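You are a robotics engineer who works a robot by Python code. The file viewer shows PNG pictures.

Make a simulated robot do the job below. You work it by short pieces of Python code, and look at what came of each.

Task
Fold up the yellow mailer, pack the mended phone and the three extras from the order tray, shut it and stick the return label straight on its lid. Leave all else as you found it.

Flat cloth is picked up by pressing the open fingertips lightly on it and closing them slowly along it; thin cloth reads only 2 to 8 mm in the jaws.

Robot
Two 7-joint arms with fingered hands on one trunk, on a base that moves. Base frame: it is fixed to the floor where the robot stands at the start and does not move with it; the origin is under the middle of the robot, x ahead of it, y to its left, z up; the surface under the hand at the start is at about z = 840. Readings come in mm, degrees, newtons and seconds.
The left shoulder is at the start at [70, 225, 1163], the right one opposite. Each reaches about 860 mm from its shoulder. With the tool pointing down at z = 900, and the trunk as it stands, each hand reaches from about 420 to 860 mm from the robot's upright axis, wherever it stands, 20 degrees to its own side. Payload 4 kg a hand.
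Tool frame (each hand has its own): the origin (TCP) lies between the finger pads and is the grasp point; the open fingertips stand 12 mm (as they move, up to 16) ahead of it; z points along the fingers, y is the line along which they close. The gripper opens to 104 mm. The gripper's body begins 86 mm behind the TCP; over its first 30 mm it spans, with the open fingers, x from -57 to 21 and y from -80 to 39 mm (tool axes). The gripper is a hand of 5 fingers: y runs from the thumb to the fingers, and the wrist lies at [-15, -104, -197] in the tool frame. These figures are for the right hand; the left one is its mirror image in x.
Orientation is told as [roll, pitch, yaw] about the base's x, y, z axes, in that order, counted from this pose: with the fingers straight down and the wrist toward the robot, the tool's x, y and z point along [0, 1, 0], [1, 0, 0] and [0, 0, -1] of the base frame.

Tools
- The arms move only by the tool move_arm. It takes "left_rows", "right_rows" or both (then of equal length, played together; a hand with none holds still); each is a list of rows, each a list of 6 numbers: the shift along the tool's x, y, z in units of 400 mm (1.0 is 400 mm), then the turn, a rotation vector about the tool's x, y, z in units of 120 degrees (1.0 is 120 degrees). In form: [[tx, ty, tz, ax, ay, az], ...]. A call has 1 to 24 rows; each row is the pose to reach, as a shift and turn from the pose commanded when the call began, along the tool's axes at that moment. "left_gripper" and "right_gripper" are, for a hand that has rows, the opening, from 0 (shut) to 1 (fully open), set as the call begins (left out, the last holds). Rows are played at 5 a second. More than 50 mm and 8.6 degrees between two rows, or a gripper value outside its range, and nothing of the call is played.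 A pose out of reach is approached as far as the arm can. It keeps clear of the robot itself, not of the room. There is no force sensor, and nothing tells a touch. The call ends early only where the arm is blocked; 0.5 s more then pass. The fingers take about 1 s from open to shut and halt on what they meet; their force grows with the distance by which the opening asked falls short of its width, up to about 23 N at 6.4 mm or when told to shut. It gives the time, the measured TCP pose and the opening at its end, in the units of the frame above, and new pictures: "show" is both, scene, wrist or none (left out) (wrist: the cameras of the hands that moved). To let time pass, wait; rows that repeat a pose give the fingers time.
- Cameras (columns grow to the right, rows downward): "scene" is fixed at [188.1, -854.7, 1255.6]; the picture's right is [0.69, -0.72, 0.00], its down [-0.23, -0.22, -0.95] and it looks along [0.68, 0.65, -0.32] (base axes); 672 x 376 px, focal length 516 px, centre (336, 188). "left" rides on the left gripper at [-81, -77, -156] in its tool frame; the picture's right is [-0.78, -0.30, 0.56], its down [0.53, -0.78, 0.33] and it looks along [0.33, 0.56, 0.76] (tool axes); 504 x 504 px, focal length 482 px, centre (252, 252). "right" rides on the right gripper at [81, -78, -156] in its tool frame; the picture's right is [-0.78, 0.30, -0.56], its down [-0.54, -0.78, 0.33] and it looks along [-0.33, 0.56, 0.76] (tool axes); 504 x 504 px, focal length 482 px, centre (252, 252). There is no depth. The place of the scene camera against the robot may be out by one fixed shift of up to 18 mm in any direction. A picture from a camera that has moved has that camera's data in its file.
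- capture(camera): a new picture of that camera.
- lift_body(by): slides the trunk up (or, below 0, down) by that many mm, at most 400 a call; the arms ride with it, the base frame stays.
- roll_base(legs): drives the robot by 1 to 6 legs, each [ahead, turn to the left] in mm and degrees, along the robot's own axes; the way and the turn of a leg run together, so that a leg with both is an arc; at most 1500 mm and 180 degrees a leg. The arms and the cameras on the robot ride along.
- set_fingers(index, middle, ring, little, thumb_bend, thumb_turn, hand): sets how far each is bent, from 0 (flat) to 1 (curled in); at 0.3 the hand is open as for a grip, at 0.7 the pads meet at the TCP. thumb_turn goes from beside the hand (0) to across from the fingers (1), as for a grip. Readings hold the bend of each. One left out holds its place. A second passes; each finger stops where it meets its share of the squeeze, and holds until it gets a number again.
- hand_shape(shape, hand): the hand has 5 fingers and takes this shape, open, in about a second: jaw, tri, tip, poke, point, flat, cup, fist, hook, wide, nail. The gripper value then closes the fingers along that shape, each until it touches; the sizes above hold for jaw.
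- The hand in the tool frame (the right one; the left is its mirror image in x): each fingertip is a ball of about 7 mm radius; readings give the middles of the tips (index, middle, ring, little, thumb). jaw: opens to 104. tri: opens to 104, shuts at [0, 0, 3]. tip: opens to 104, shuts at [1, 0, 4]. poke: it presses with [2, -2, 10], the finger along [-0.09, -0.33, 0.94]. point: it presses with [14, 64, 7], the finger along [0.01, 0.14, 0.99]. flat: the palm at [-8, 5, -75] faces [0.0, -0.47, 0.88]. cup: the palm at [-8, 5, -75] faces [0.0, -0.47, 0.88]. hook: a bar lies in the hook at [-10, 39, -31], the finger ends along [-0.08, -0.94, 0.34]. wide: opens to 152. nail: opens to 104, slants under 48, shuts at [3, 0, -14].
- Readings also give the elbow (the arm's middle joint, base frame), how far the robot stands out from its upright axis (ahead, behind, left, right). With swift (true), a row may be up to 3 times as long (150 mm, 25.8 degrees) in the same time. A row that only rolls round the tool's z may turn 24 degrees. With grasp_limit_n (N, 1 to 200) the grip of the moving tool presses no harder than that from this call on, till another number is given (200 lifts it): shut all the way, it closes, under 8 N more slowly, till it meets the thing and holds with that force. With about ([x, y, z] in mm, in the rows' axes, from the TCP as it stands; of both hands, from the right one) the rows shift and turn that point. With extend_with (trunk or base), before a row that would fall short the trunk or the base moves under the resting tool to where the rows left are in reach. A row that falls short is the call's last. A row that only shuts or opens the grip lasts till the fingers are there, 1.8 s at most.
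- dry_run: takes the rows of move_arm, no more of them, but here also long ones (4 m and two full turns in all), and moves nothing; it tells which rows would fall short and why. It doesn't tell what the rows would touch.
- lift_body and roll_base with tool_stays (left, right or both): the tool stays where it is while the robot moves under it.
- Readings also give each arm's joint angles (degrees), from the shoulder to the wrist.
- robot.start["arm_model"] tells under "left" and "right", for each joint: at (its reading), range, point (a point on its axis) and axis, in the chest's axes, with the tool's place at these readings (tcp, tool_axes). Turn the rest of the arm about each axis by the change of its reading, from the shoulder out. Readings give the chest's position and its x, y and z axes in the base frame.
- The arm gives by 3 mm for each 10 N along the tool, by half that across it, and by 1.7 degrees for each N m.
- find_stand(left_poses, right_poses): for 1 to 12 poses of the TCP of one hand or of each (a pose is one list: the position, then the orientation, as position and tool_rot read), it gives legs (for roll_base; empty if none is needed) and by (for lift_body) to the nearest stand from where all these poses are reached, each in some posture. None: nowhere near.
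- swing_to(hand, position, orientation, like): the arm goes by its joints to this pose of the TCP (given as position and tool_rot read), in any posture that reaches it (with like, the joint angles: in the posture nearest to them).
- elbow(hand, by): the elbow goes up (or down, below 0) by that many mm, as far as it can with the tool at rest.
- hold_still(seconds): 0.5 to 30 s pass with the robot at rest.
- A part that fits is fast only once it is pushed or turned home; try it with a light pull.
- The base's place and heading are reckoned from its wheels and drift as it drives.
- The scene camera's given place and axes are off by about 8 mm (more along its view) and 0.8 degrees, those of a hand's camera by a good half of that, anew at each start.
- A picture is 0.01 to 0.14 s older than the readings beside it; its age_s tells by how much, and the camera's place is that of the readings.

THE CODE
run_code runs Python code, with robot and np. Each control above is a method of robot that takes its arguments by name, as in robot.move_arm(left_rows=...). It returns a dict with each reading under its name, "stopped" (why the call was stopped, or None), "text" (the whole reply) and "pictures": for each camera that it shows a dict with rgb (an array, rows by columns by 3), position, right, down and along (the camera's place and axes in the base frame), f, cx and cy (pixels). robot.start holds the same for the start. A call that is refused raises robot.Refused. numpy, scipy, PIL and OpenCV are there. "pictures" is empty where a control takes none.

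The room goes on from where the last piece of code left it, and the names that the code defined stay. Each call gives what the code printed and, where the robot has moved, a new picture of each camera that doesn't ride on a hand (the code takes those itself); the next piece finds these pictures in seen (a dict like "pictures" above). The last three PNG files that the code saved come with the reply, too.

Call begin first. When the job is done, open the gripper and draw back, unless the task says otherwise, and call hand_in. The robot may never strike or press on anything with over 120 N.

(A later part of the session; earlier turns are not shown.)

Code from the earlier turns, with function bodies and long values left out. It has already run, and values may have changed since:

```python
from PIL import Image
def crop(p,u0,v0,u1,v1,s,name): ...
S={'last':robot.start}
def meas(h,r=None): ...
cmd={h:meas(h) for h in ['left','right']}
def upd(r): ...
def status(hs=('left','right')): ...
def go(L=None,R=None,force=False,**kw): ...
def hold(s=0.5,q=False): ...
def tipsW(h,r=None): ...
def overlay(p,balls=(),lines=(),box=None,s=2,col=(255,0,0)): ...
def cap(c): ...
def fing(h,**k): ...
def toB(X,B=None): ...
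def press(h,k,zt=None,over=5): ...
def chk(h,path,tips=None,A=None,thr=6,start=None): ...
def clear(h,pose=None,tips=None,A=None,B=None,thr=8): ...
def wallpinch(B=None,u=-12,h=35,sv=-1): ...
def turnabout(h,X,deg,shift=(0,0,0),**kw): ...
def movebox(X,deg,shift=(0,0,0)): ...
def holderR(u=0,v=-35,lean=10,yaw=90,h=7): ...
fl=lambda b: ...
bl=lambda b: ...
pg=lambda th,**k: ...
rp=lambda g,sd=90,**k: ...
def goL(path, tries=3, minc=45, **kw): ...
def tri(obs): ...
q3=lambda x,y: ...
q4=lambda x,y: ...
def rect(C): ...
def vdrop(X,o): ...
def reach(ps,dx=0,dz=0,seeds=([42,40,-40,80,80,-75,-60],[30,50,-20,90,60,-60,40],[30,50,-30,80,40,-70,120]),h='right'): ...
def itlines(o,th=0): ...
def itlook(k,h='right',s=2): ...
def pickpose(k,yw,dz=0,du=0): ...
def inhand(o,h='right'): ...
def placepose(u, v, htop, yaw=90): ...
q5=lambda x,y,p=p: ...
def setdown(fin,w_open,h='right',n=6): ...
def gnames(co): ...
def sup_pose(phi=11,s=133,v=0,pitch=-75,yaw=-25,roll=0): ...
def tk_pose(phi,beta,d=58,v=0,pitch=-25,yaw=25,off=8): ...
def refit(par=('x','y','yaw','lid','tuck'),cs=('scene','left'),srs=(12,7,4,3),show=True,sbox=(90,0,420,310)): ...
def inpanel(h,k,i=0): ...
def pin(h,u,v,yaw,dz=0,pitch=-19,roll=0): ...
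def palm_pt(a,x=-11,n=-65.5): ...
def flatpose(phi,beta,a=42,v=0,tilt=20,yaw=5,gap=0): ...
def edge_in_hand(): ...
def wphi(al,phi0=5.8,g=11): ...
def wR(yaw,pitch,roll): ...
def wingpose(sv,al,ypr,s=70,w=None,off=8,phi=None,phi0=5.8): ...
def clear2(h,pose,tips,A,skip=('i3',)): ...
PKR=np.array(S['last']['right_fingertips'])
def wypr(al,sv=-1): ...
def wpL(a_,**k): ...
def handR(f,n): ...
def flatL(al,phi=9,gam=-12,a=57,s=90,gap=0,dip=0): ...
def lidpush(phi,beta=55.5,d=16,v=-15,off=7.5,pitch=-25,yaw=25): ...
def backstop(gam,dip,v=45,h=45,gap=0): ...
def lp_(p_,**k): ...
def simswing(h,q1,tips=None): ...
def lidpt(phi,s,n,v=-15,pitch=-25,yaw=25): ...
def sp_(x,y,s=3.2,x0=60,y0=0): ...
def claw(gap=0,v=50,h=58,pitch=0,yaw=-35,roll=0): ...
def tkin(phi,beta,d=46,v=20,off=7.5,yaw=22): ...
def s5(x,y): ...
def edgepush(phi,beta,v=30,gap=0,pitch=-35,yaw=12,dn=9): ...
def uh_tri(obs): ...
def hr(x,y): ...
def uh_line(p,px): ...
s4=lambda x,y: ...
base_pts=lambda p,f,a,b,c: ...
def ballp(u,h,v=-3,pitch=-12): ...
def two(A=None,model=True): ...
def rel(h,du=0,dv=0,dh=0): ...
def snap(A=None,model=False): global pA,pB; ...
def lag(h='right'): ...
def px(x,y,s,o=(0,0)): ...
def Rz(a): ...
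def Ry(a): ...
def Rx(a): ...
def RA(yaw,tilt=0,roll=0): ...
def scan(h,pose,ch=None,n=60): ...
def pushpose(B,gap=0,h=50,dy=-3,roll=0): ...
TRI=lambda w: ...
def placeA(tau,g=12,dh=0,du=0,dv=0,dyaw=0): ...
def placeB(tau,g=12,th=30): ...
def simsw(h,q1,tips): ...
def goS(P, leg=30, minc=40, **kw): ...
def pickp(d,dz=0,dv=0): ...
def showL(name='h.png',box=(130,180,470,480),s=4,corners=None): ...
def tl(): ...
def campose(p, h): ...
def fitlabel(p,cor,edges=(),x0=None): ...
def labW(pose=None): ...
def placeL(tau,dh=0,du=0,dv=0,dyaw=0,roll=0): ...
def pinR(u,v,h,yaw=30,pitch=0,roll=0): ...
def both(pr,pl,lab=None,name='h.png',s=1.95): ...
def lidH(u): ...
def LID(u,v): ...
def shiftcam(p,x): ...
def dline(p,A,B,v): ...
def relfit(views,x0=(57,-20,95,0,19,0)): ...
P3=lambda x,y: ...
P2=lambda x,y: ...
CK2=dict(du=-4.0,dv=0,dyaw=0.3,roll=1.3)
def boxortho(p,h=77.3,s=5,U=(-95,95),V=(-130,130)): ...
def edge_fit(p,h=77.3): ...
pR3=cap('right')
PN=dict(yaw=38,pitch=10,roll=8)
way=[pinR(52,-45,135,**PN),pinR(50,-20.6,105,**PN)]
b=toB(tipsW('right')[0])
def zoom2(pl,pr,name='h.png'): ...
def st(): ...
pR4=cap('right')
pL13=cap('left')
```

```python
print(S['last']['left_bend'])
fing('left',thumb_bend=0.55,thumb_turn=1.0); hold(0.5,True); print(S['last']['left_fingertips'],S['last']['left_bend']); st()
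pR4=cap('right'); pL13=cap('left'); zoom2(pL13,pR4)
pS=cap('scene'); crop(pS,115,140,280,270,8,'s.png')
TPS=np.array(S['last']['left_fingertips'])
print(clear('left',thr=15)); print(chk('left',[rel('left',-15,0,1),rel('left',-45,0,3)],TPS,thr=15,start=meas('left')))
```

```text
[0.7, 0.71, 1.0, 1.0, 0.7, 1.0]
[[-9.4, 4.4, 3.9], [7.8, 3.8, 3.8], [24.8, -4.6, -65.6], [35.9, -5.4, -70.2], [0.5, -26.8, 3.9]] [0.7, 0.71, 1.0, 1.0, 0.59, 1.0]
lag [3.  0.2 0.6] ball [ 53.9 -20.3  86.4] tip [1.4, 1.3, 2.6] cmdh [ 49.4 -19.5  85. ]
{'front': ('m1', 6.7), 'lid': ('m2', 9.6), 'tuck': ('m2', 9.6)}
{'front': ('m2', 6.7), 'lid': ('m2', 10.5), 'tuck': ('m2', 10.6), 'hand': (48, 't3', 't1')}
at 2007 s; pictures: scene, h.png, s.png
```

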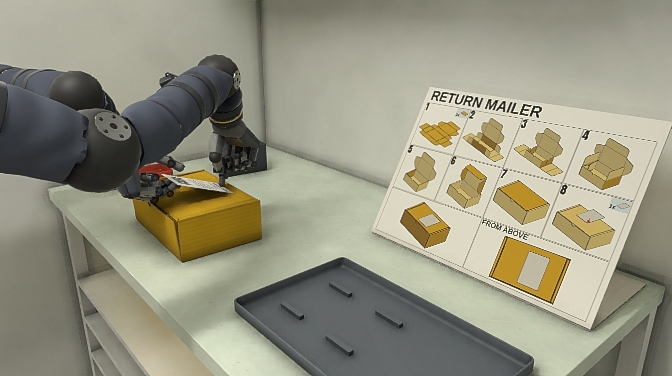

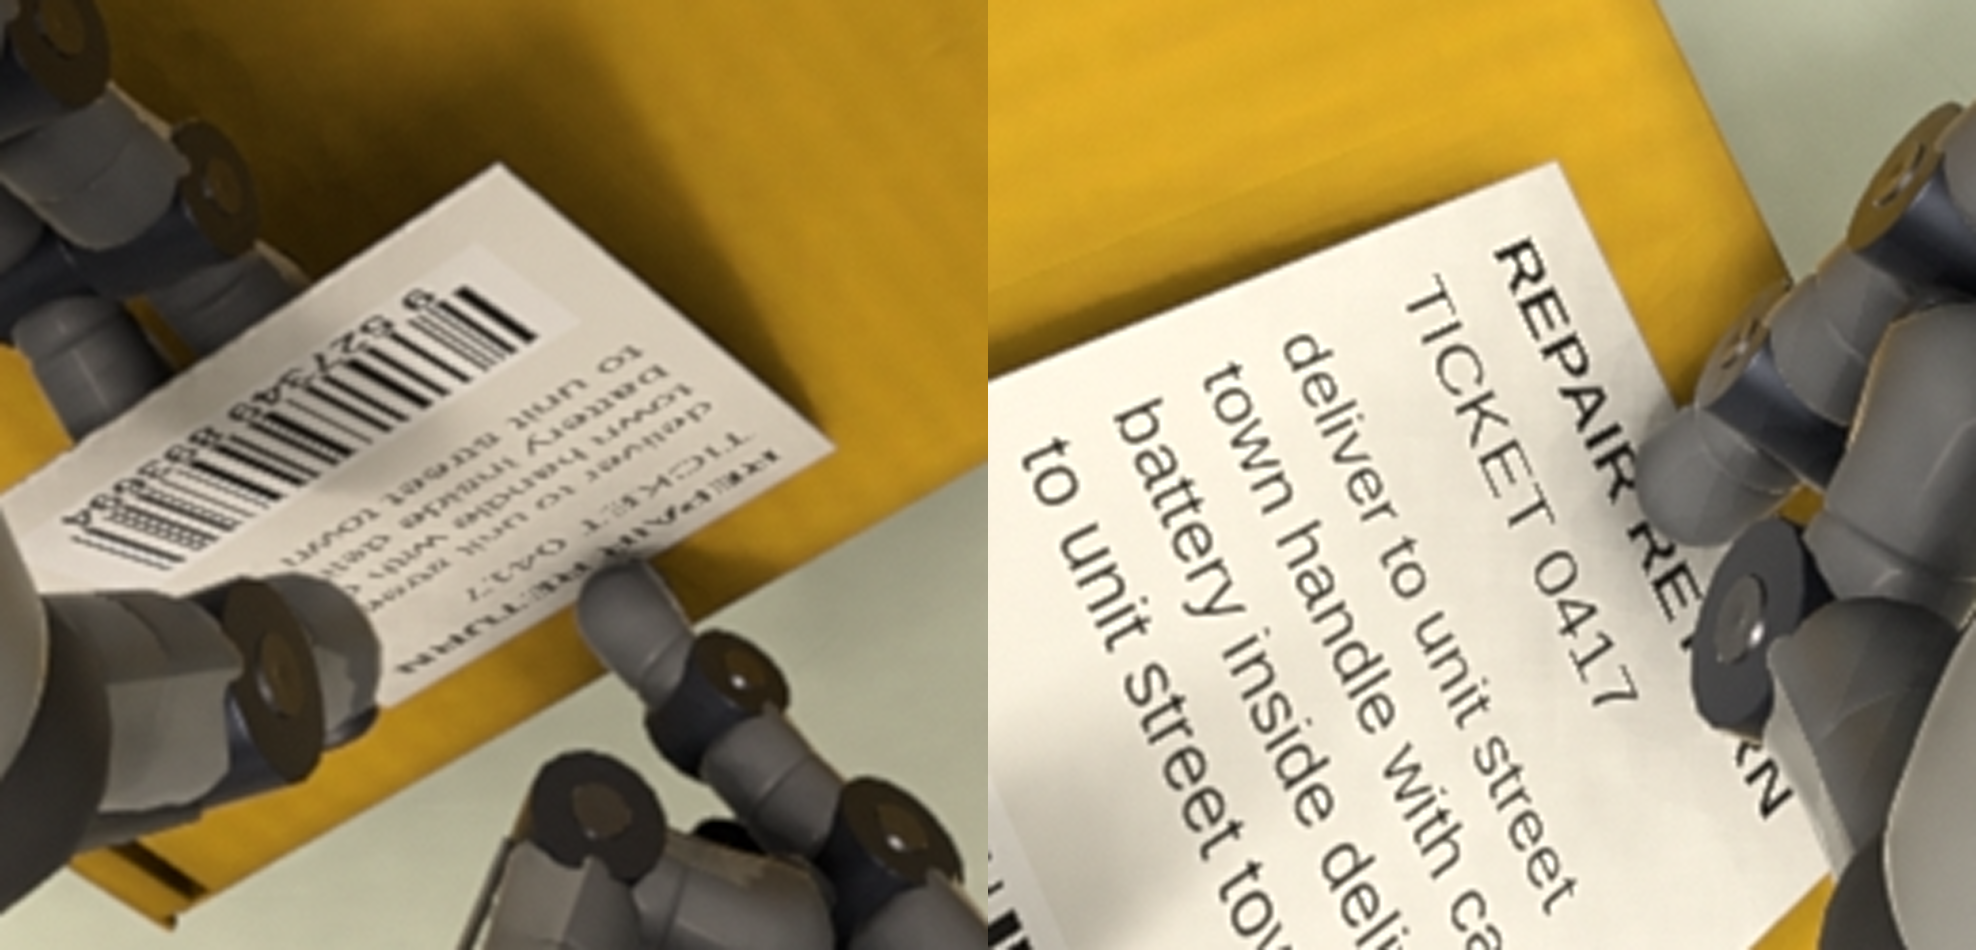

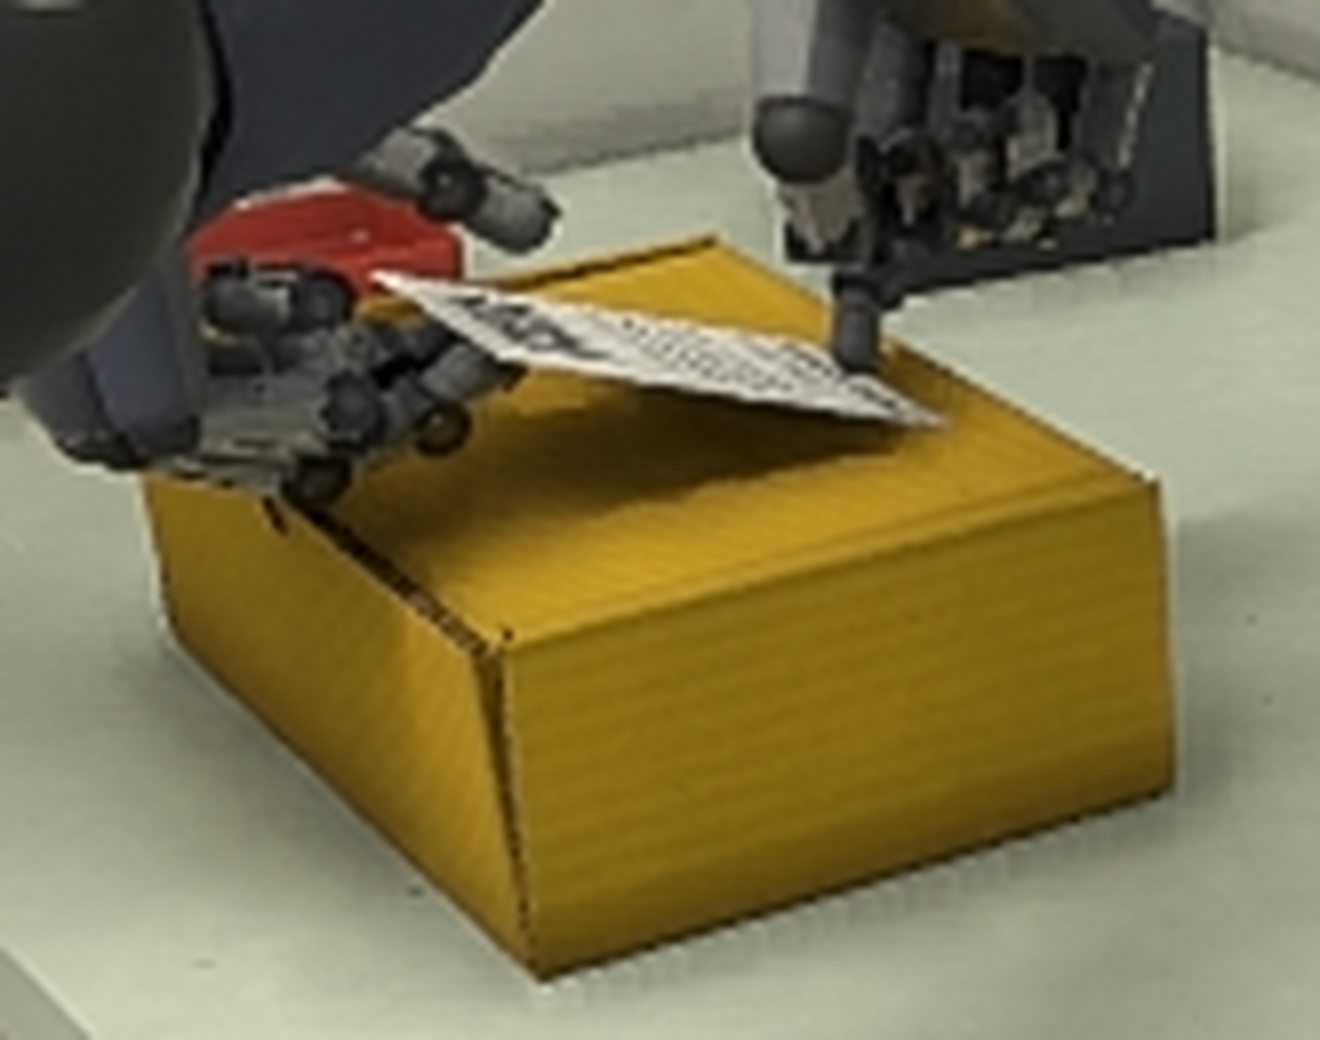

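```python
go(L=rel('left',-12,0,0),R=rel('right',-1.5,0,0),step=3,quiet=True); st()
pa=cap('left'); pb=cap('right'); zoom2(pa,pb,'a.png')
go(L=rel('left',-20,0,1),step=3,quiet=True); hold(0.5,True); st()
pR4=cap('right'); pL13=cap('left'); zoom2(pL13,pR4)
pS=cap('scene'); crop(pS,115,140,280,270,8,'s.png')
```

```text
lag [ 2.2  0.6 -0.1] ball [ 51.6 -19.9  85.7] tip [1.4, 1.3, 2.6] cmdh [ 47.9 -19.5  85. ]
lag [ 2.7  0.5 -2.7] ball [ 50.4 -19.8  82.8] tip [2.5, 0.2, 3.3] cmdh [ 47.9 -19.5  85. ]
at 2011 s; pictures: scene, a.png, h.png, s.png
```

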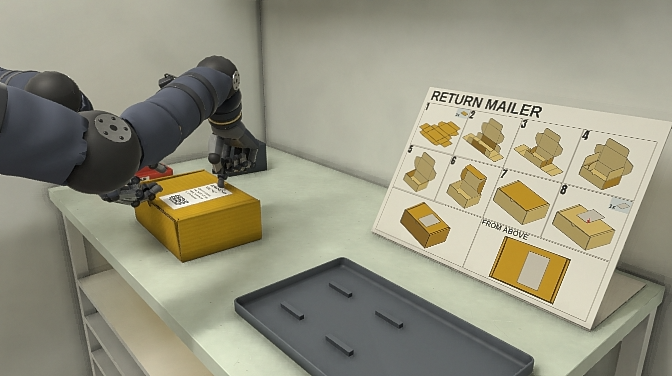

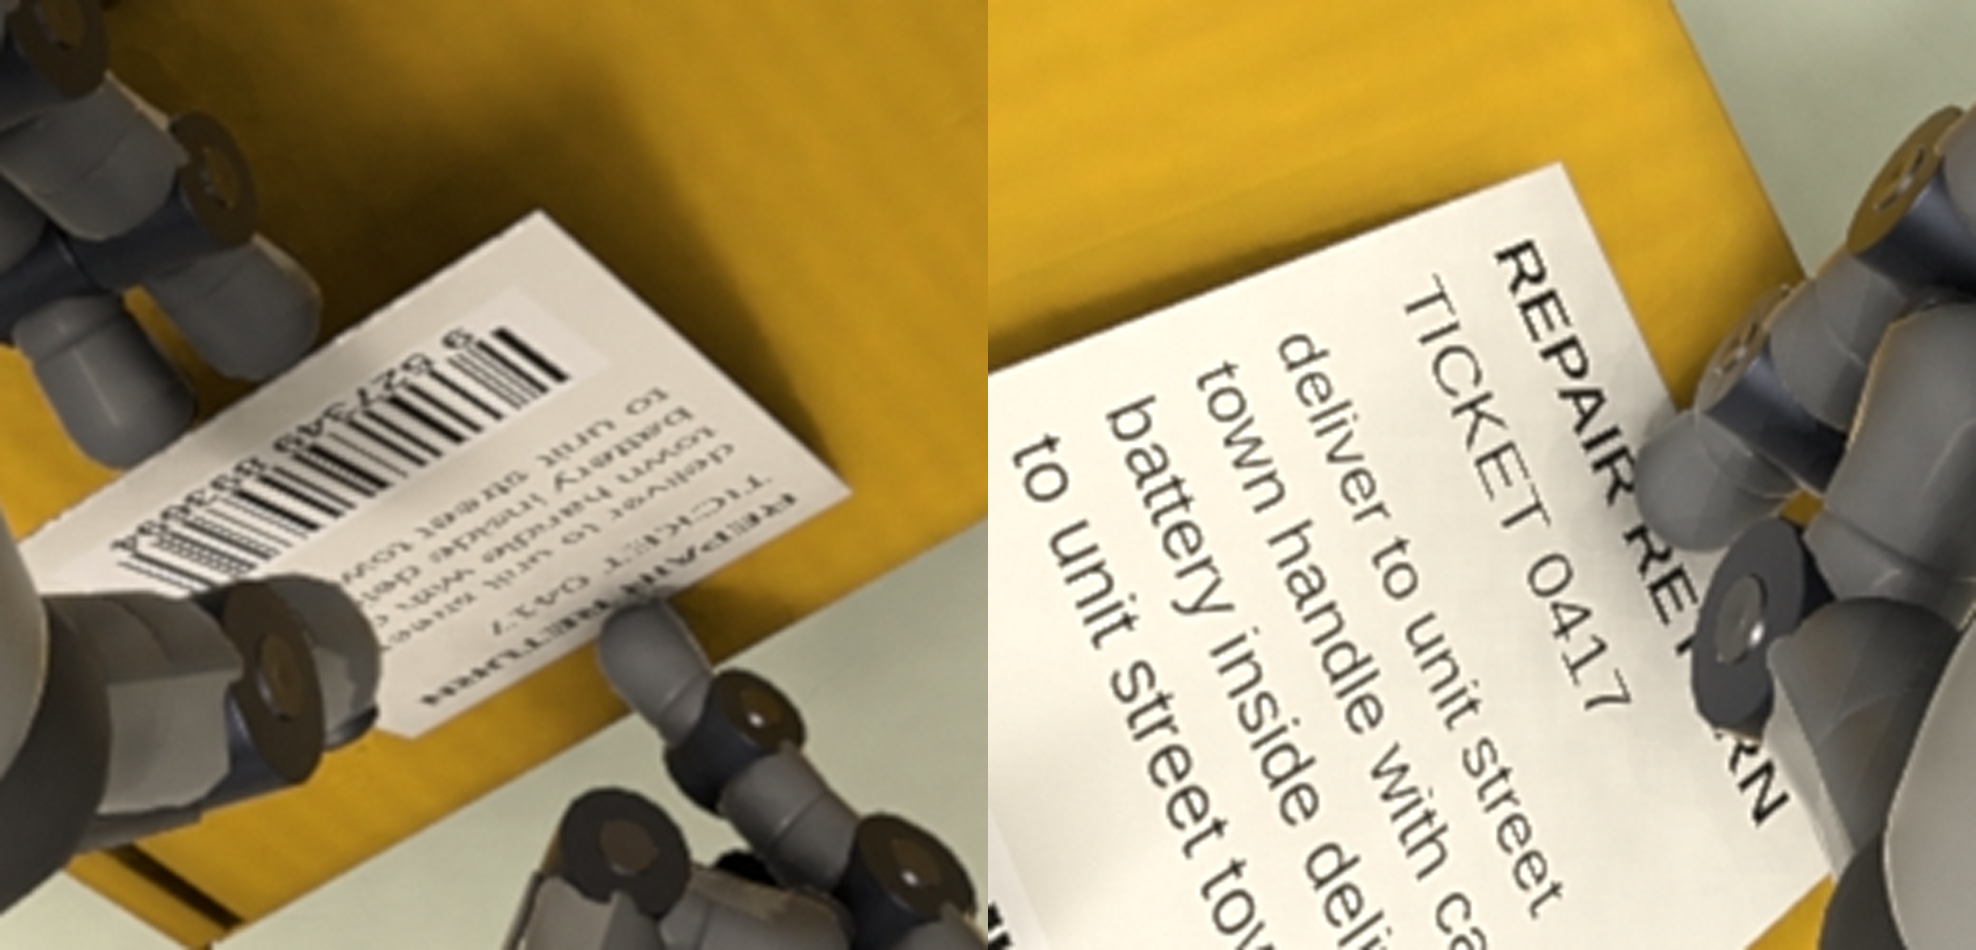

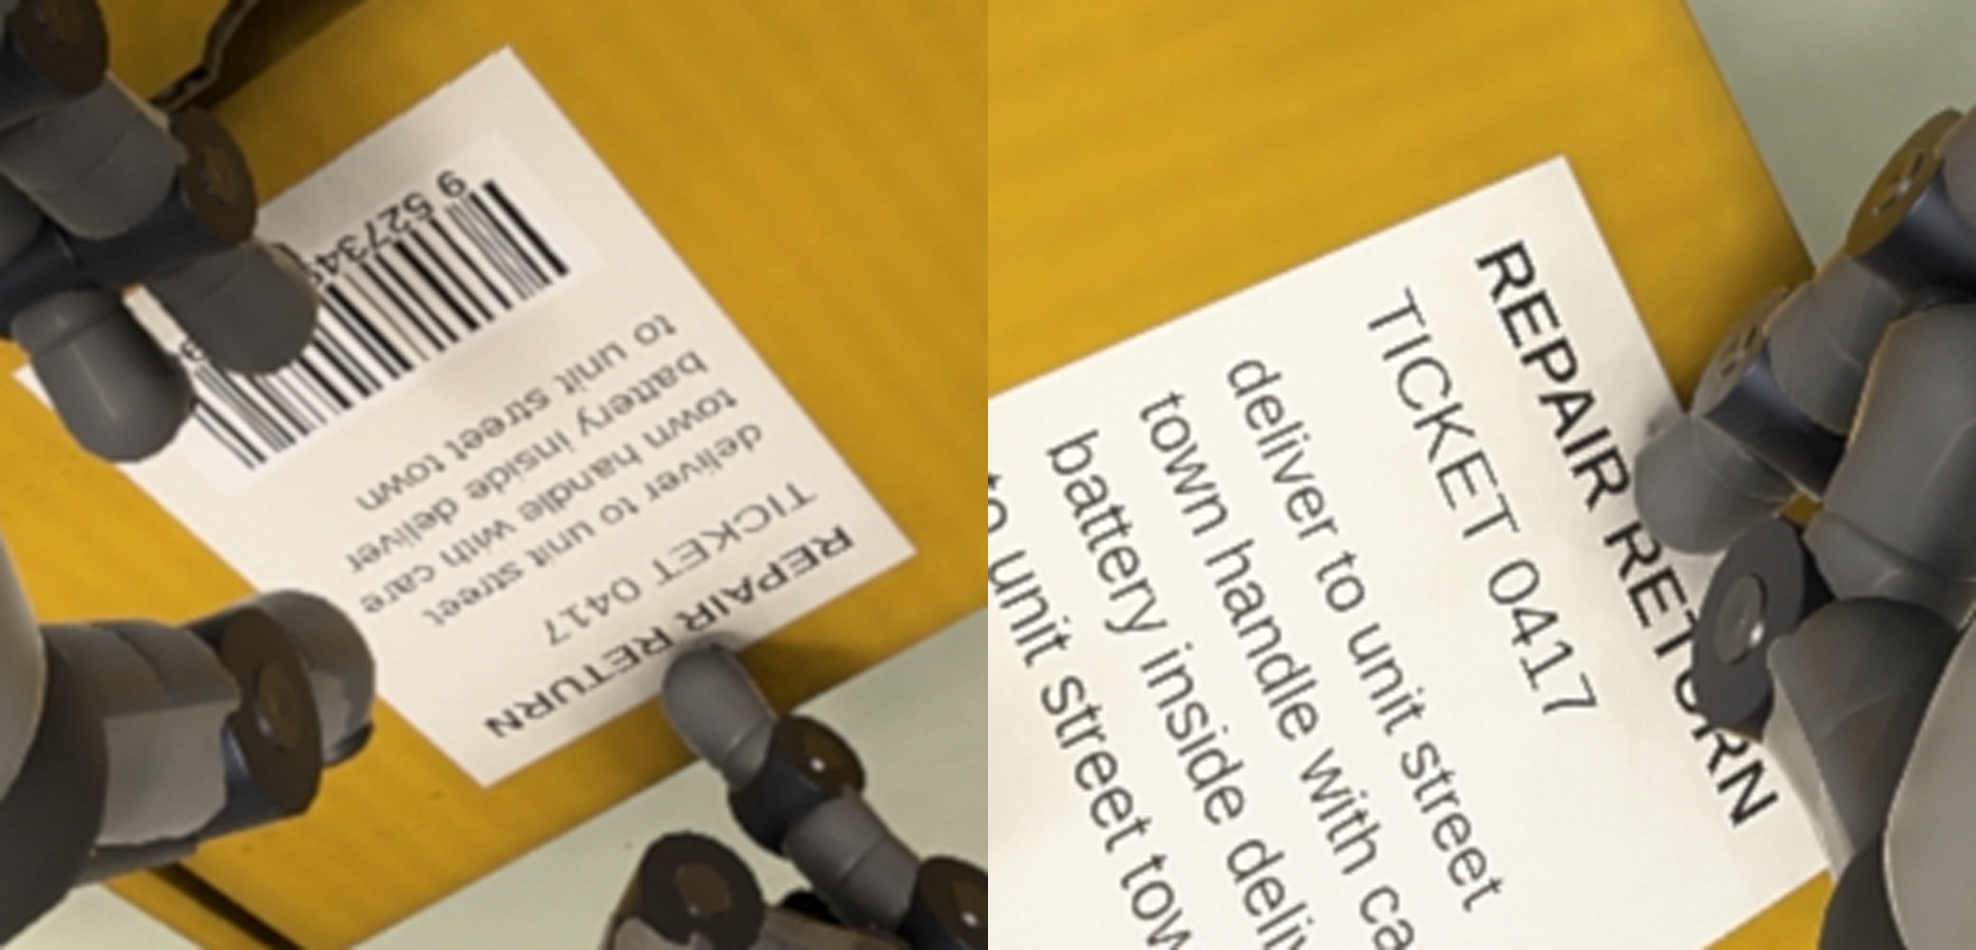

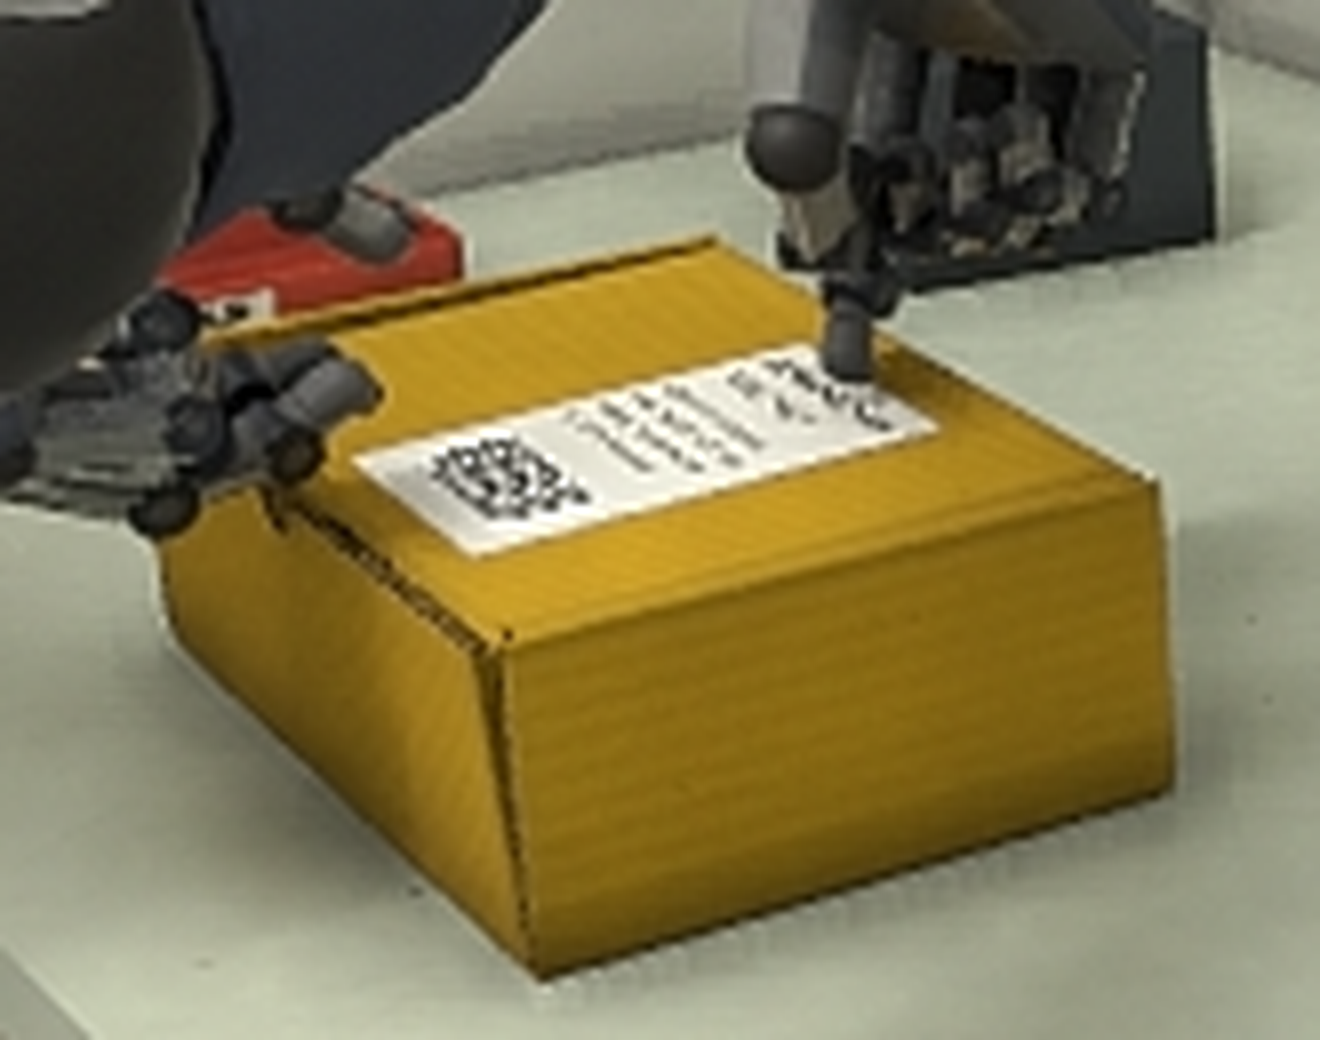

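```python
go(L=rel('left',-25,25,35),step=12,quiet=True); hold(0.5,True); status(['left'])
pL14=cap('left'); pR5=cap('right')
Image.fromarray(boxortho(pL14,76.5)).save('h.png'); Image.fromarray(boxortho(pR5,77)).save('r.png')
```

```text
left pos [568.7   1.  990.8] rpy [-11.2  66.7 163.1] w 20.8 err [ 0.4 -2.   0.7] 0.3° J [  69   16  -83  112 -140   99   80]
  elbows [ 424.  297. 1127.] [ 413. -266. 1096.] wallclr 118 chest [ 4.800e+01 -1.000e+00  1.241e+03] t 2012.8
at 2013 s; pictures: scene, h.png, r.png
```

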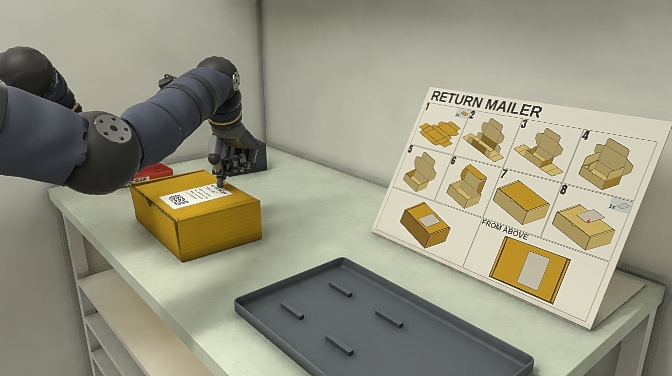

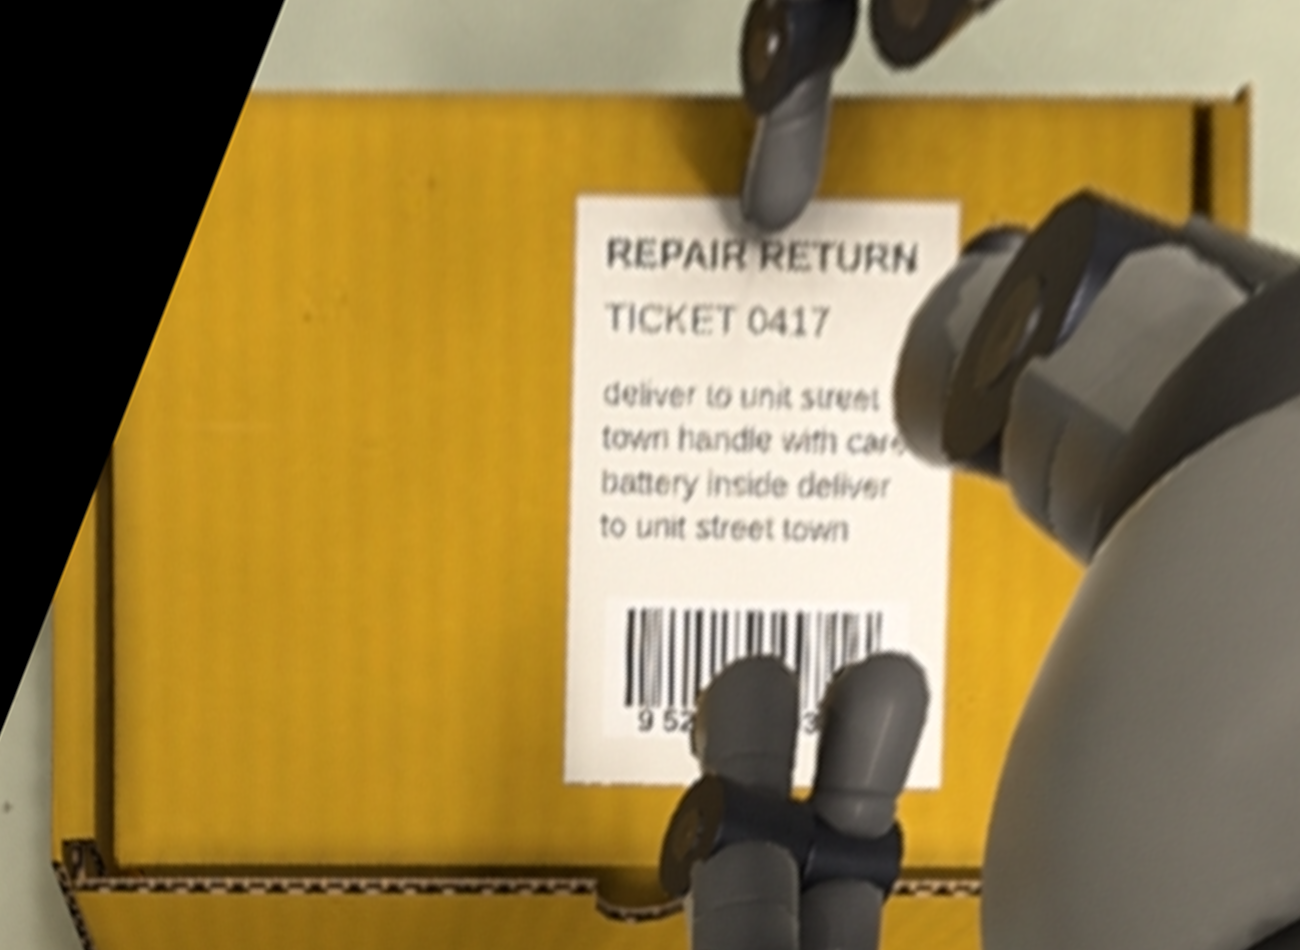

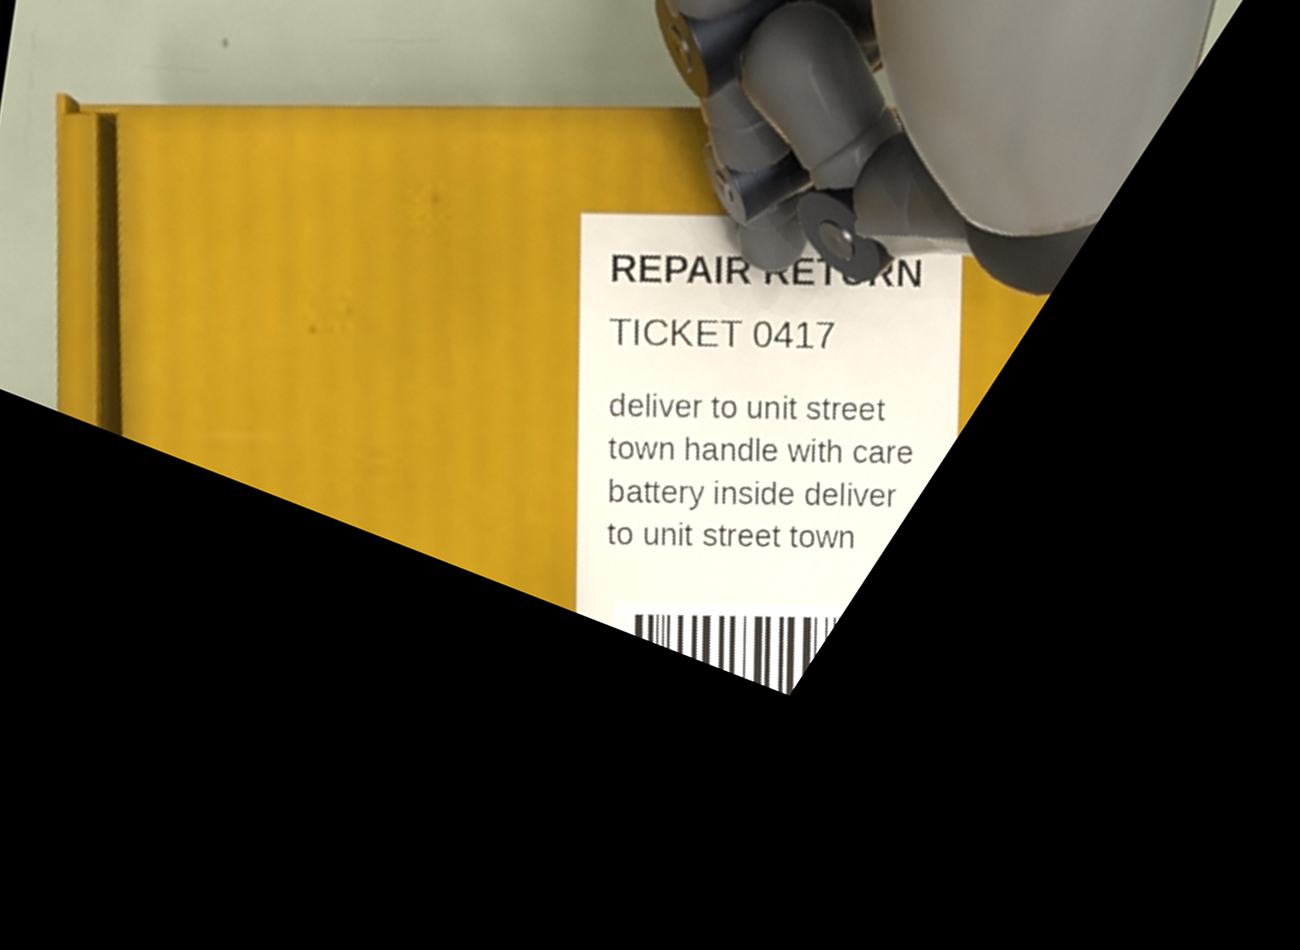

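```python
go(R=rel('right',0,0,8),step=2.5,quiet=True); go(R=rel('right',0,0,22),step=12,quiet=True)
goS((np.array([640,150,1040.]),RA(-20,20)),leg=30,step=20)
PP_=dict(yaw=25,pitch=-12,roll=0)
def press(u,v,over=4.0,t=1.5,log=True):
    go(R=pinR(u,v,101,**PP_),step=15,quiet=True); go(R=pinR(u,v,92,**PP_),step=5,quiet=True); hold(0.5,True)
    l0=lag(); h=92
    # go down until the arm lags by `over` mm more than in free air
    for i in range(10):
        b=toB(tipsW('right')[0]); d=lag()[2]-l0[2]
        if d>=over or b[2]<74: break
        h-= 4 if i==0 else 2
        go(R=pinR(u,v,h,**PP_),step=2,quiet=True)
    hold(t,True); b=toB(tipsW('right')[0]); print((u,v),'cmd h',h,'ball',b.round(1),'lag',(lag()-l0).round(1),'tip',S['last']['right_fingertips'][0])
def unpress():
    go(R=rel('right',0,0,8),step=3,quiet=True); go(R=rel('right',0,0,14),step=14,quiet=True)
print(chk('right',[pinR(38,-22,101,**PP_),pinR(38,-22,86,**PP_)],PKR,thr=10))
press(38,-22)
pR6=cap('right'); pL15=cap('left'); Image.fromarray(boxortho(pR6,77)).save('r.png'); pS=cap('scene'); crop(pS,115,140,280,270,8,'s.png')
```

```text
elbow down 34
Traceback (most recent call last):
  File "code308", line 2, in <module>
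    goS((np.array([640,150,1040.]),RA(-20,20)),leg=30,step=20)
    ~~~^^^^^^^^^^^^^^^^^^^^^^^^^^^^^^^^^^^^^^^^^^^^^^^^^^^^^^^
  File "code289", line 8, in goS
    go(L=q,quiet=True,**kw)
    ~~^^^^^^^^^^^^^^^^^^^^^
  File "code8", line 36, in go
    if m<22 and m<clr()-3: raise RuntimeError('predicted wall clearance %.0f'%m)
                           ^^^^^^^^^^^^^^^^^^^^^^^^^^^^^^^^^^^^^^^^^^^^^^^^^^^^^
RuntimeError: predicted wall clearance 10
at 2019 s; pictures: scene
```

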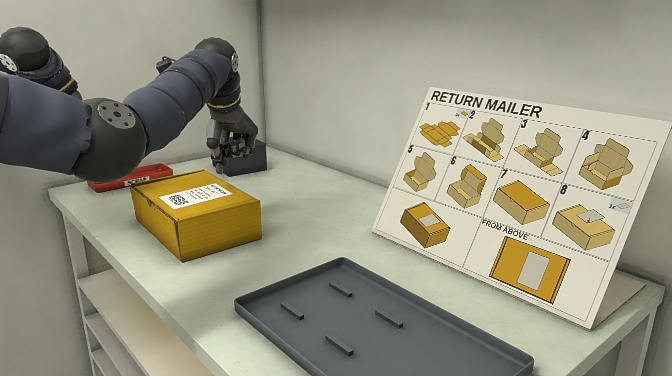

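```python
status()
c_=cmd['left']; upd(robot.elbow(hand='left',by=-60)); cmd['left']=c_; status(['left'])
print(clear('left',thr=150))
```

```text
left pos [ 604.8   76.5 1016.3] rpy [ -5.2  68.1 161.8] w 20.8 err [ 0.7 -0.   1.2] 0.2° J [  65   33  -72  117 -137   90   62]
right pos [715.8 -42.9 960.2] rpy [ 7.6 10.4 29.7] w 0.0 err [-0.3 -1.4 -1.7] 0.7° J [ 64  10 -50  60  53 -76   8]
  elbows [ 384.  385. 1124.] [ 418. -269. 1111.] wallclr 34 chest [  50.   -0. 1242.] t 2018.5
left pos [ 604.8   76.  1016.2] rpy [ -5.   68.1 161.9] w 20.8 err [ 0.7 -0.5  1.1] 0.3° J [  52   27  -58  117 -144   98   52]
  elbows [ 366.  360. 1068.] [ 418. -269. 1111.] wallclr 61 chest [4.900e+01 1.000e+00 1.243e+03] t 2019.4
{'base': ('m2', 145.9), 'front': ('m2', 69.3), 'lid': ('m2', 72.9), 'tuck': ('m2', 72.9), 'feL': ('i2', 76.8), 'beL': ('i3', 128.0), 'sideL': ('i2', 76.4), 'spL': ('i2', 75.6), 'inL': ('i2', 75.6), 'wingL': ('i2', 78.6), 'table': ('m1', 143.3)}
at 2019 s; pictures: scene
```

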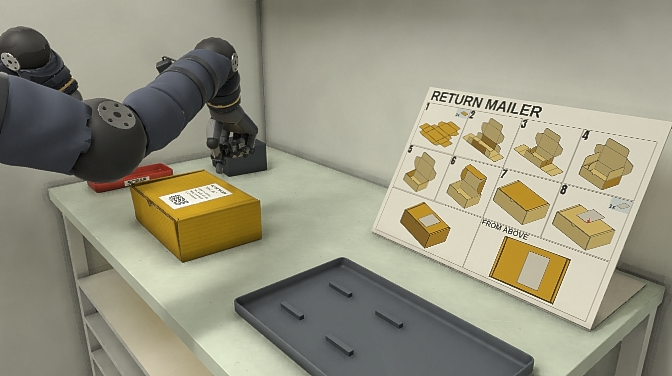

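```python
goS((np.array([740,130,1045.]),RA(-16,12)),leg=25,step=20,minc=50)
goS((np.array([810,210,1040.]),RA(-12,5)),leg=25,step=20,minc=50)
PP_=dict(yaw=25,pitch=-12,roll=0)
def press(u,v,over=3.5,t=1.5):
    go(R=pinR(u,v,101,**PP_),step=15,quiet=True); go(R=pinR(u,v,92,**PP_),step=5,quiet=True); hold(0.5,True)
    l0=lag(); h=92
    for i in range(10):
        b=toB(tipsW('right')[0]); d=lag()[2]-l0[2]
        if (d>=over and h<84) or b[2]<75 or h<=74: break
        h-= 5 if i==0 else 2
        go(R=pinR(u,v,h,**PP_),step=2.5,quiet=True)
    hold(t,True); b=toB(tipsW('right')[0]); print((u,v),'cmd h',h,'ball',b.round(1),'lag',(lag()-l0).round(1),'tip',S['last']['right_fingertips'][0])
def unpress():
    go(R=rel('right',0,0,9),step=3,quiet=True); go(R=rel('right',0,0,14),step=14,quiet=True)
print(chk('right',[pinR(38,-22,101,**PP_),pinR(38,-22,86,**PP_),pinR(-48,4,86,**PP_)],PKR,thr=10))
press(38,-22)
pR6=cap('right'); Image.fromarray(boxortho(pR6,77)).save('r.png'); pS=cap('scene'); crop(pS,115,140,280,270,8,'s.png')
```

```text
elbow down 63
left pos [ 739.7  130.3 1045. ] rpy [-1.000e-01  7.800e+01  1.639e+02] w 20.8 err [-0.3  0.3  0. ] 0.0° J [  53   28  -46   96 -144   79   30]
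  elbows [ 370.  364. 1073.] [ 416. -272. 1111.] wallclr 56 chest [  50.   -0. 1241.] t 2025.6
elbow down 76
left pos [ 810.4  209.8 1040.1] rpy [  0.4  84.9 168.5] w 20.8 err [ 0.4 -0.2  0.1] 0.1° J [  48   25  -32   82 -149   67   15]
  elbows [ 358.  354. 1055.] [ 418. -272. 1112.] wallclr 68 chest [  49.    0. 1242.] t 2031.9
{'hand': (175, 'wrist', 'cam'), 'lid': ('i3', 2.1)}
(38, -22) cmd h 77 ball [ 38.2 -24.3  83.4] lag [-0.7 -0.9  5.1] tip [2.1, -0.1, 2.7]
at 2040 s; pictures: scene, r.png, s.png
```

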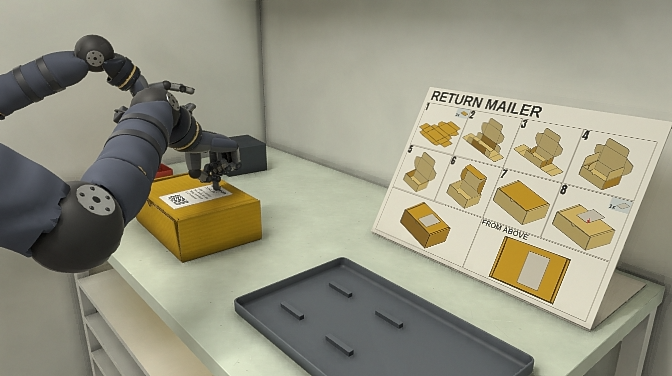

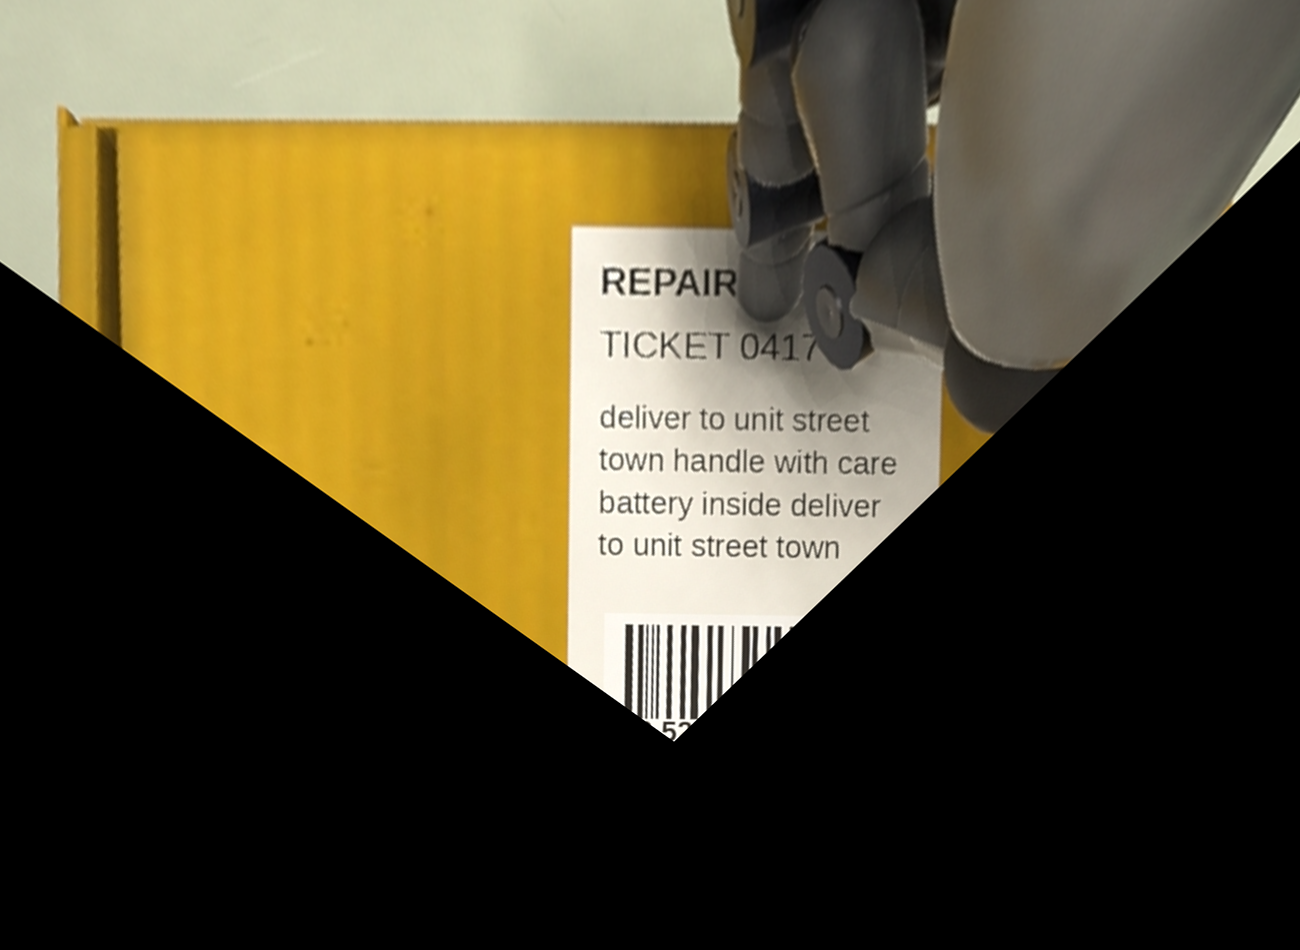

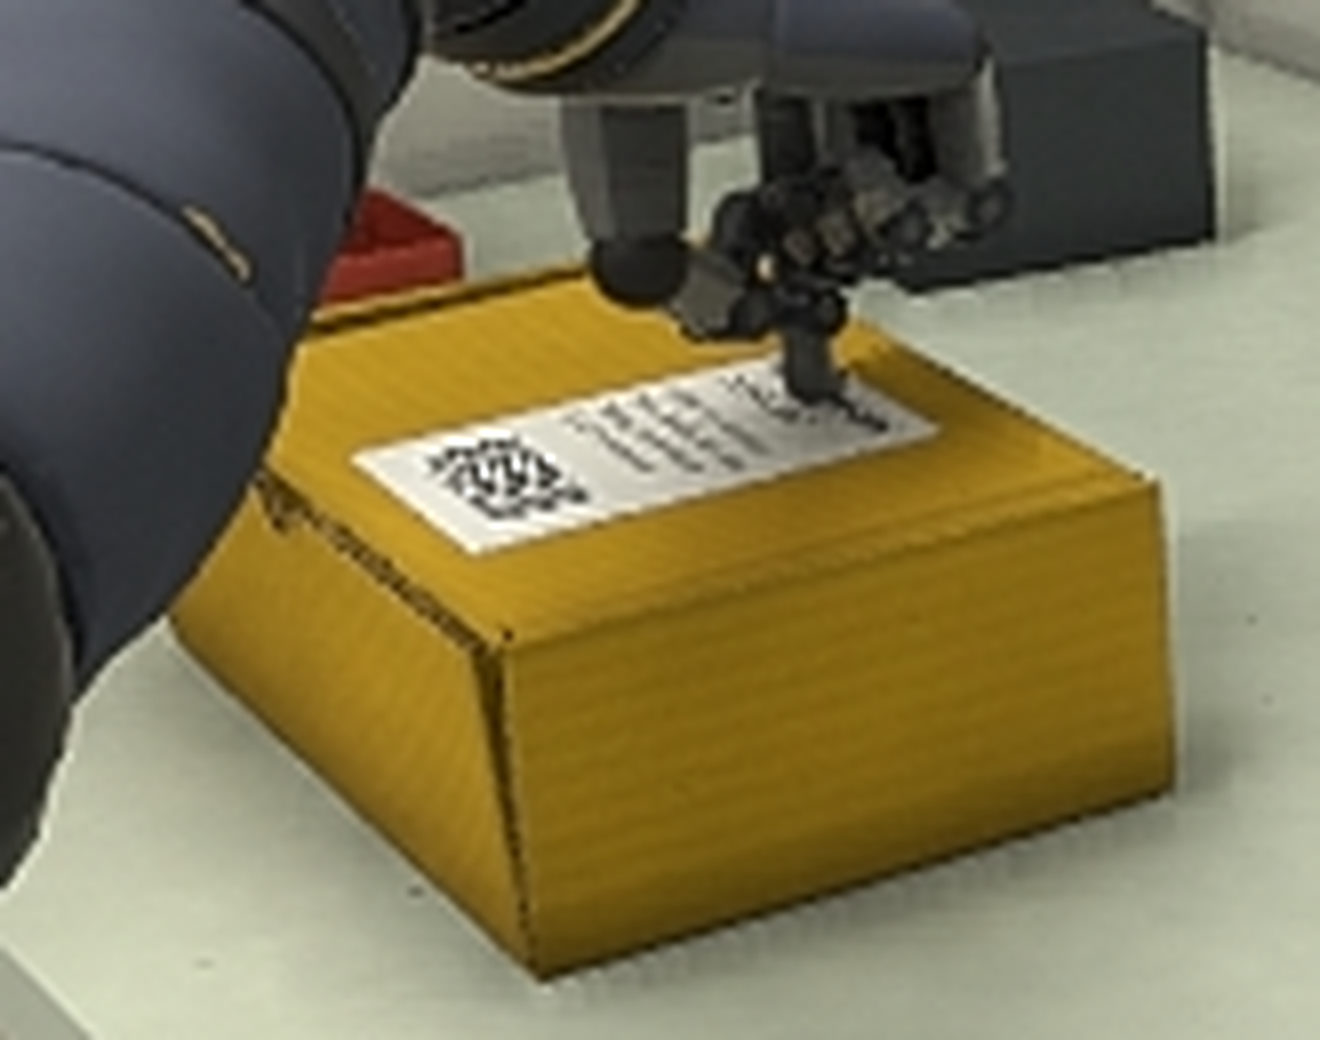

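```python
unpress()
press(-5,-21,over=3); unpress()
press(-46,-21,over=2.5)
pS=cap('scene'); crop(pS,115,140,280,270,8,'s.png'); pR6=cap('right'); Image.fromarray(boxortho(pR6,76)).save('r.png')
unpress()
```

```text
(-5, -21) cmd h 77 ball [ -3.4 -23.1  80.7] lag [-0.7 -0.1  4.6] tip [2.2, 0.5, 3.1]
(-46, -21) cmd h 79 ball [-43.4 -23.   80.4] lag [0.9 0.1 3.8] tip [1.6, -0.5, 2.6]
at 2060 s; pictures: scene, s.png, r.png
```

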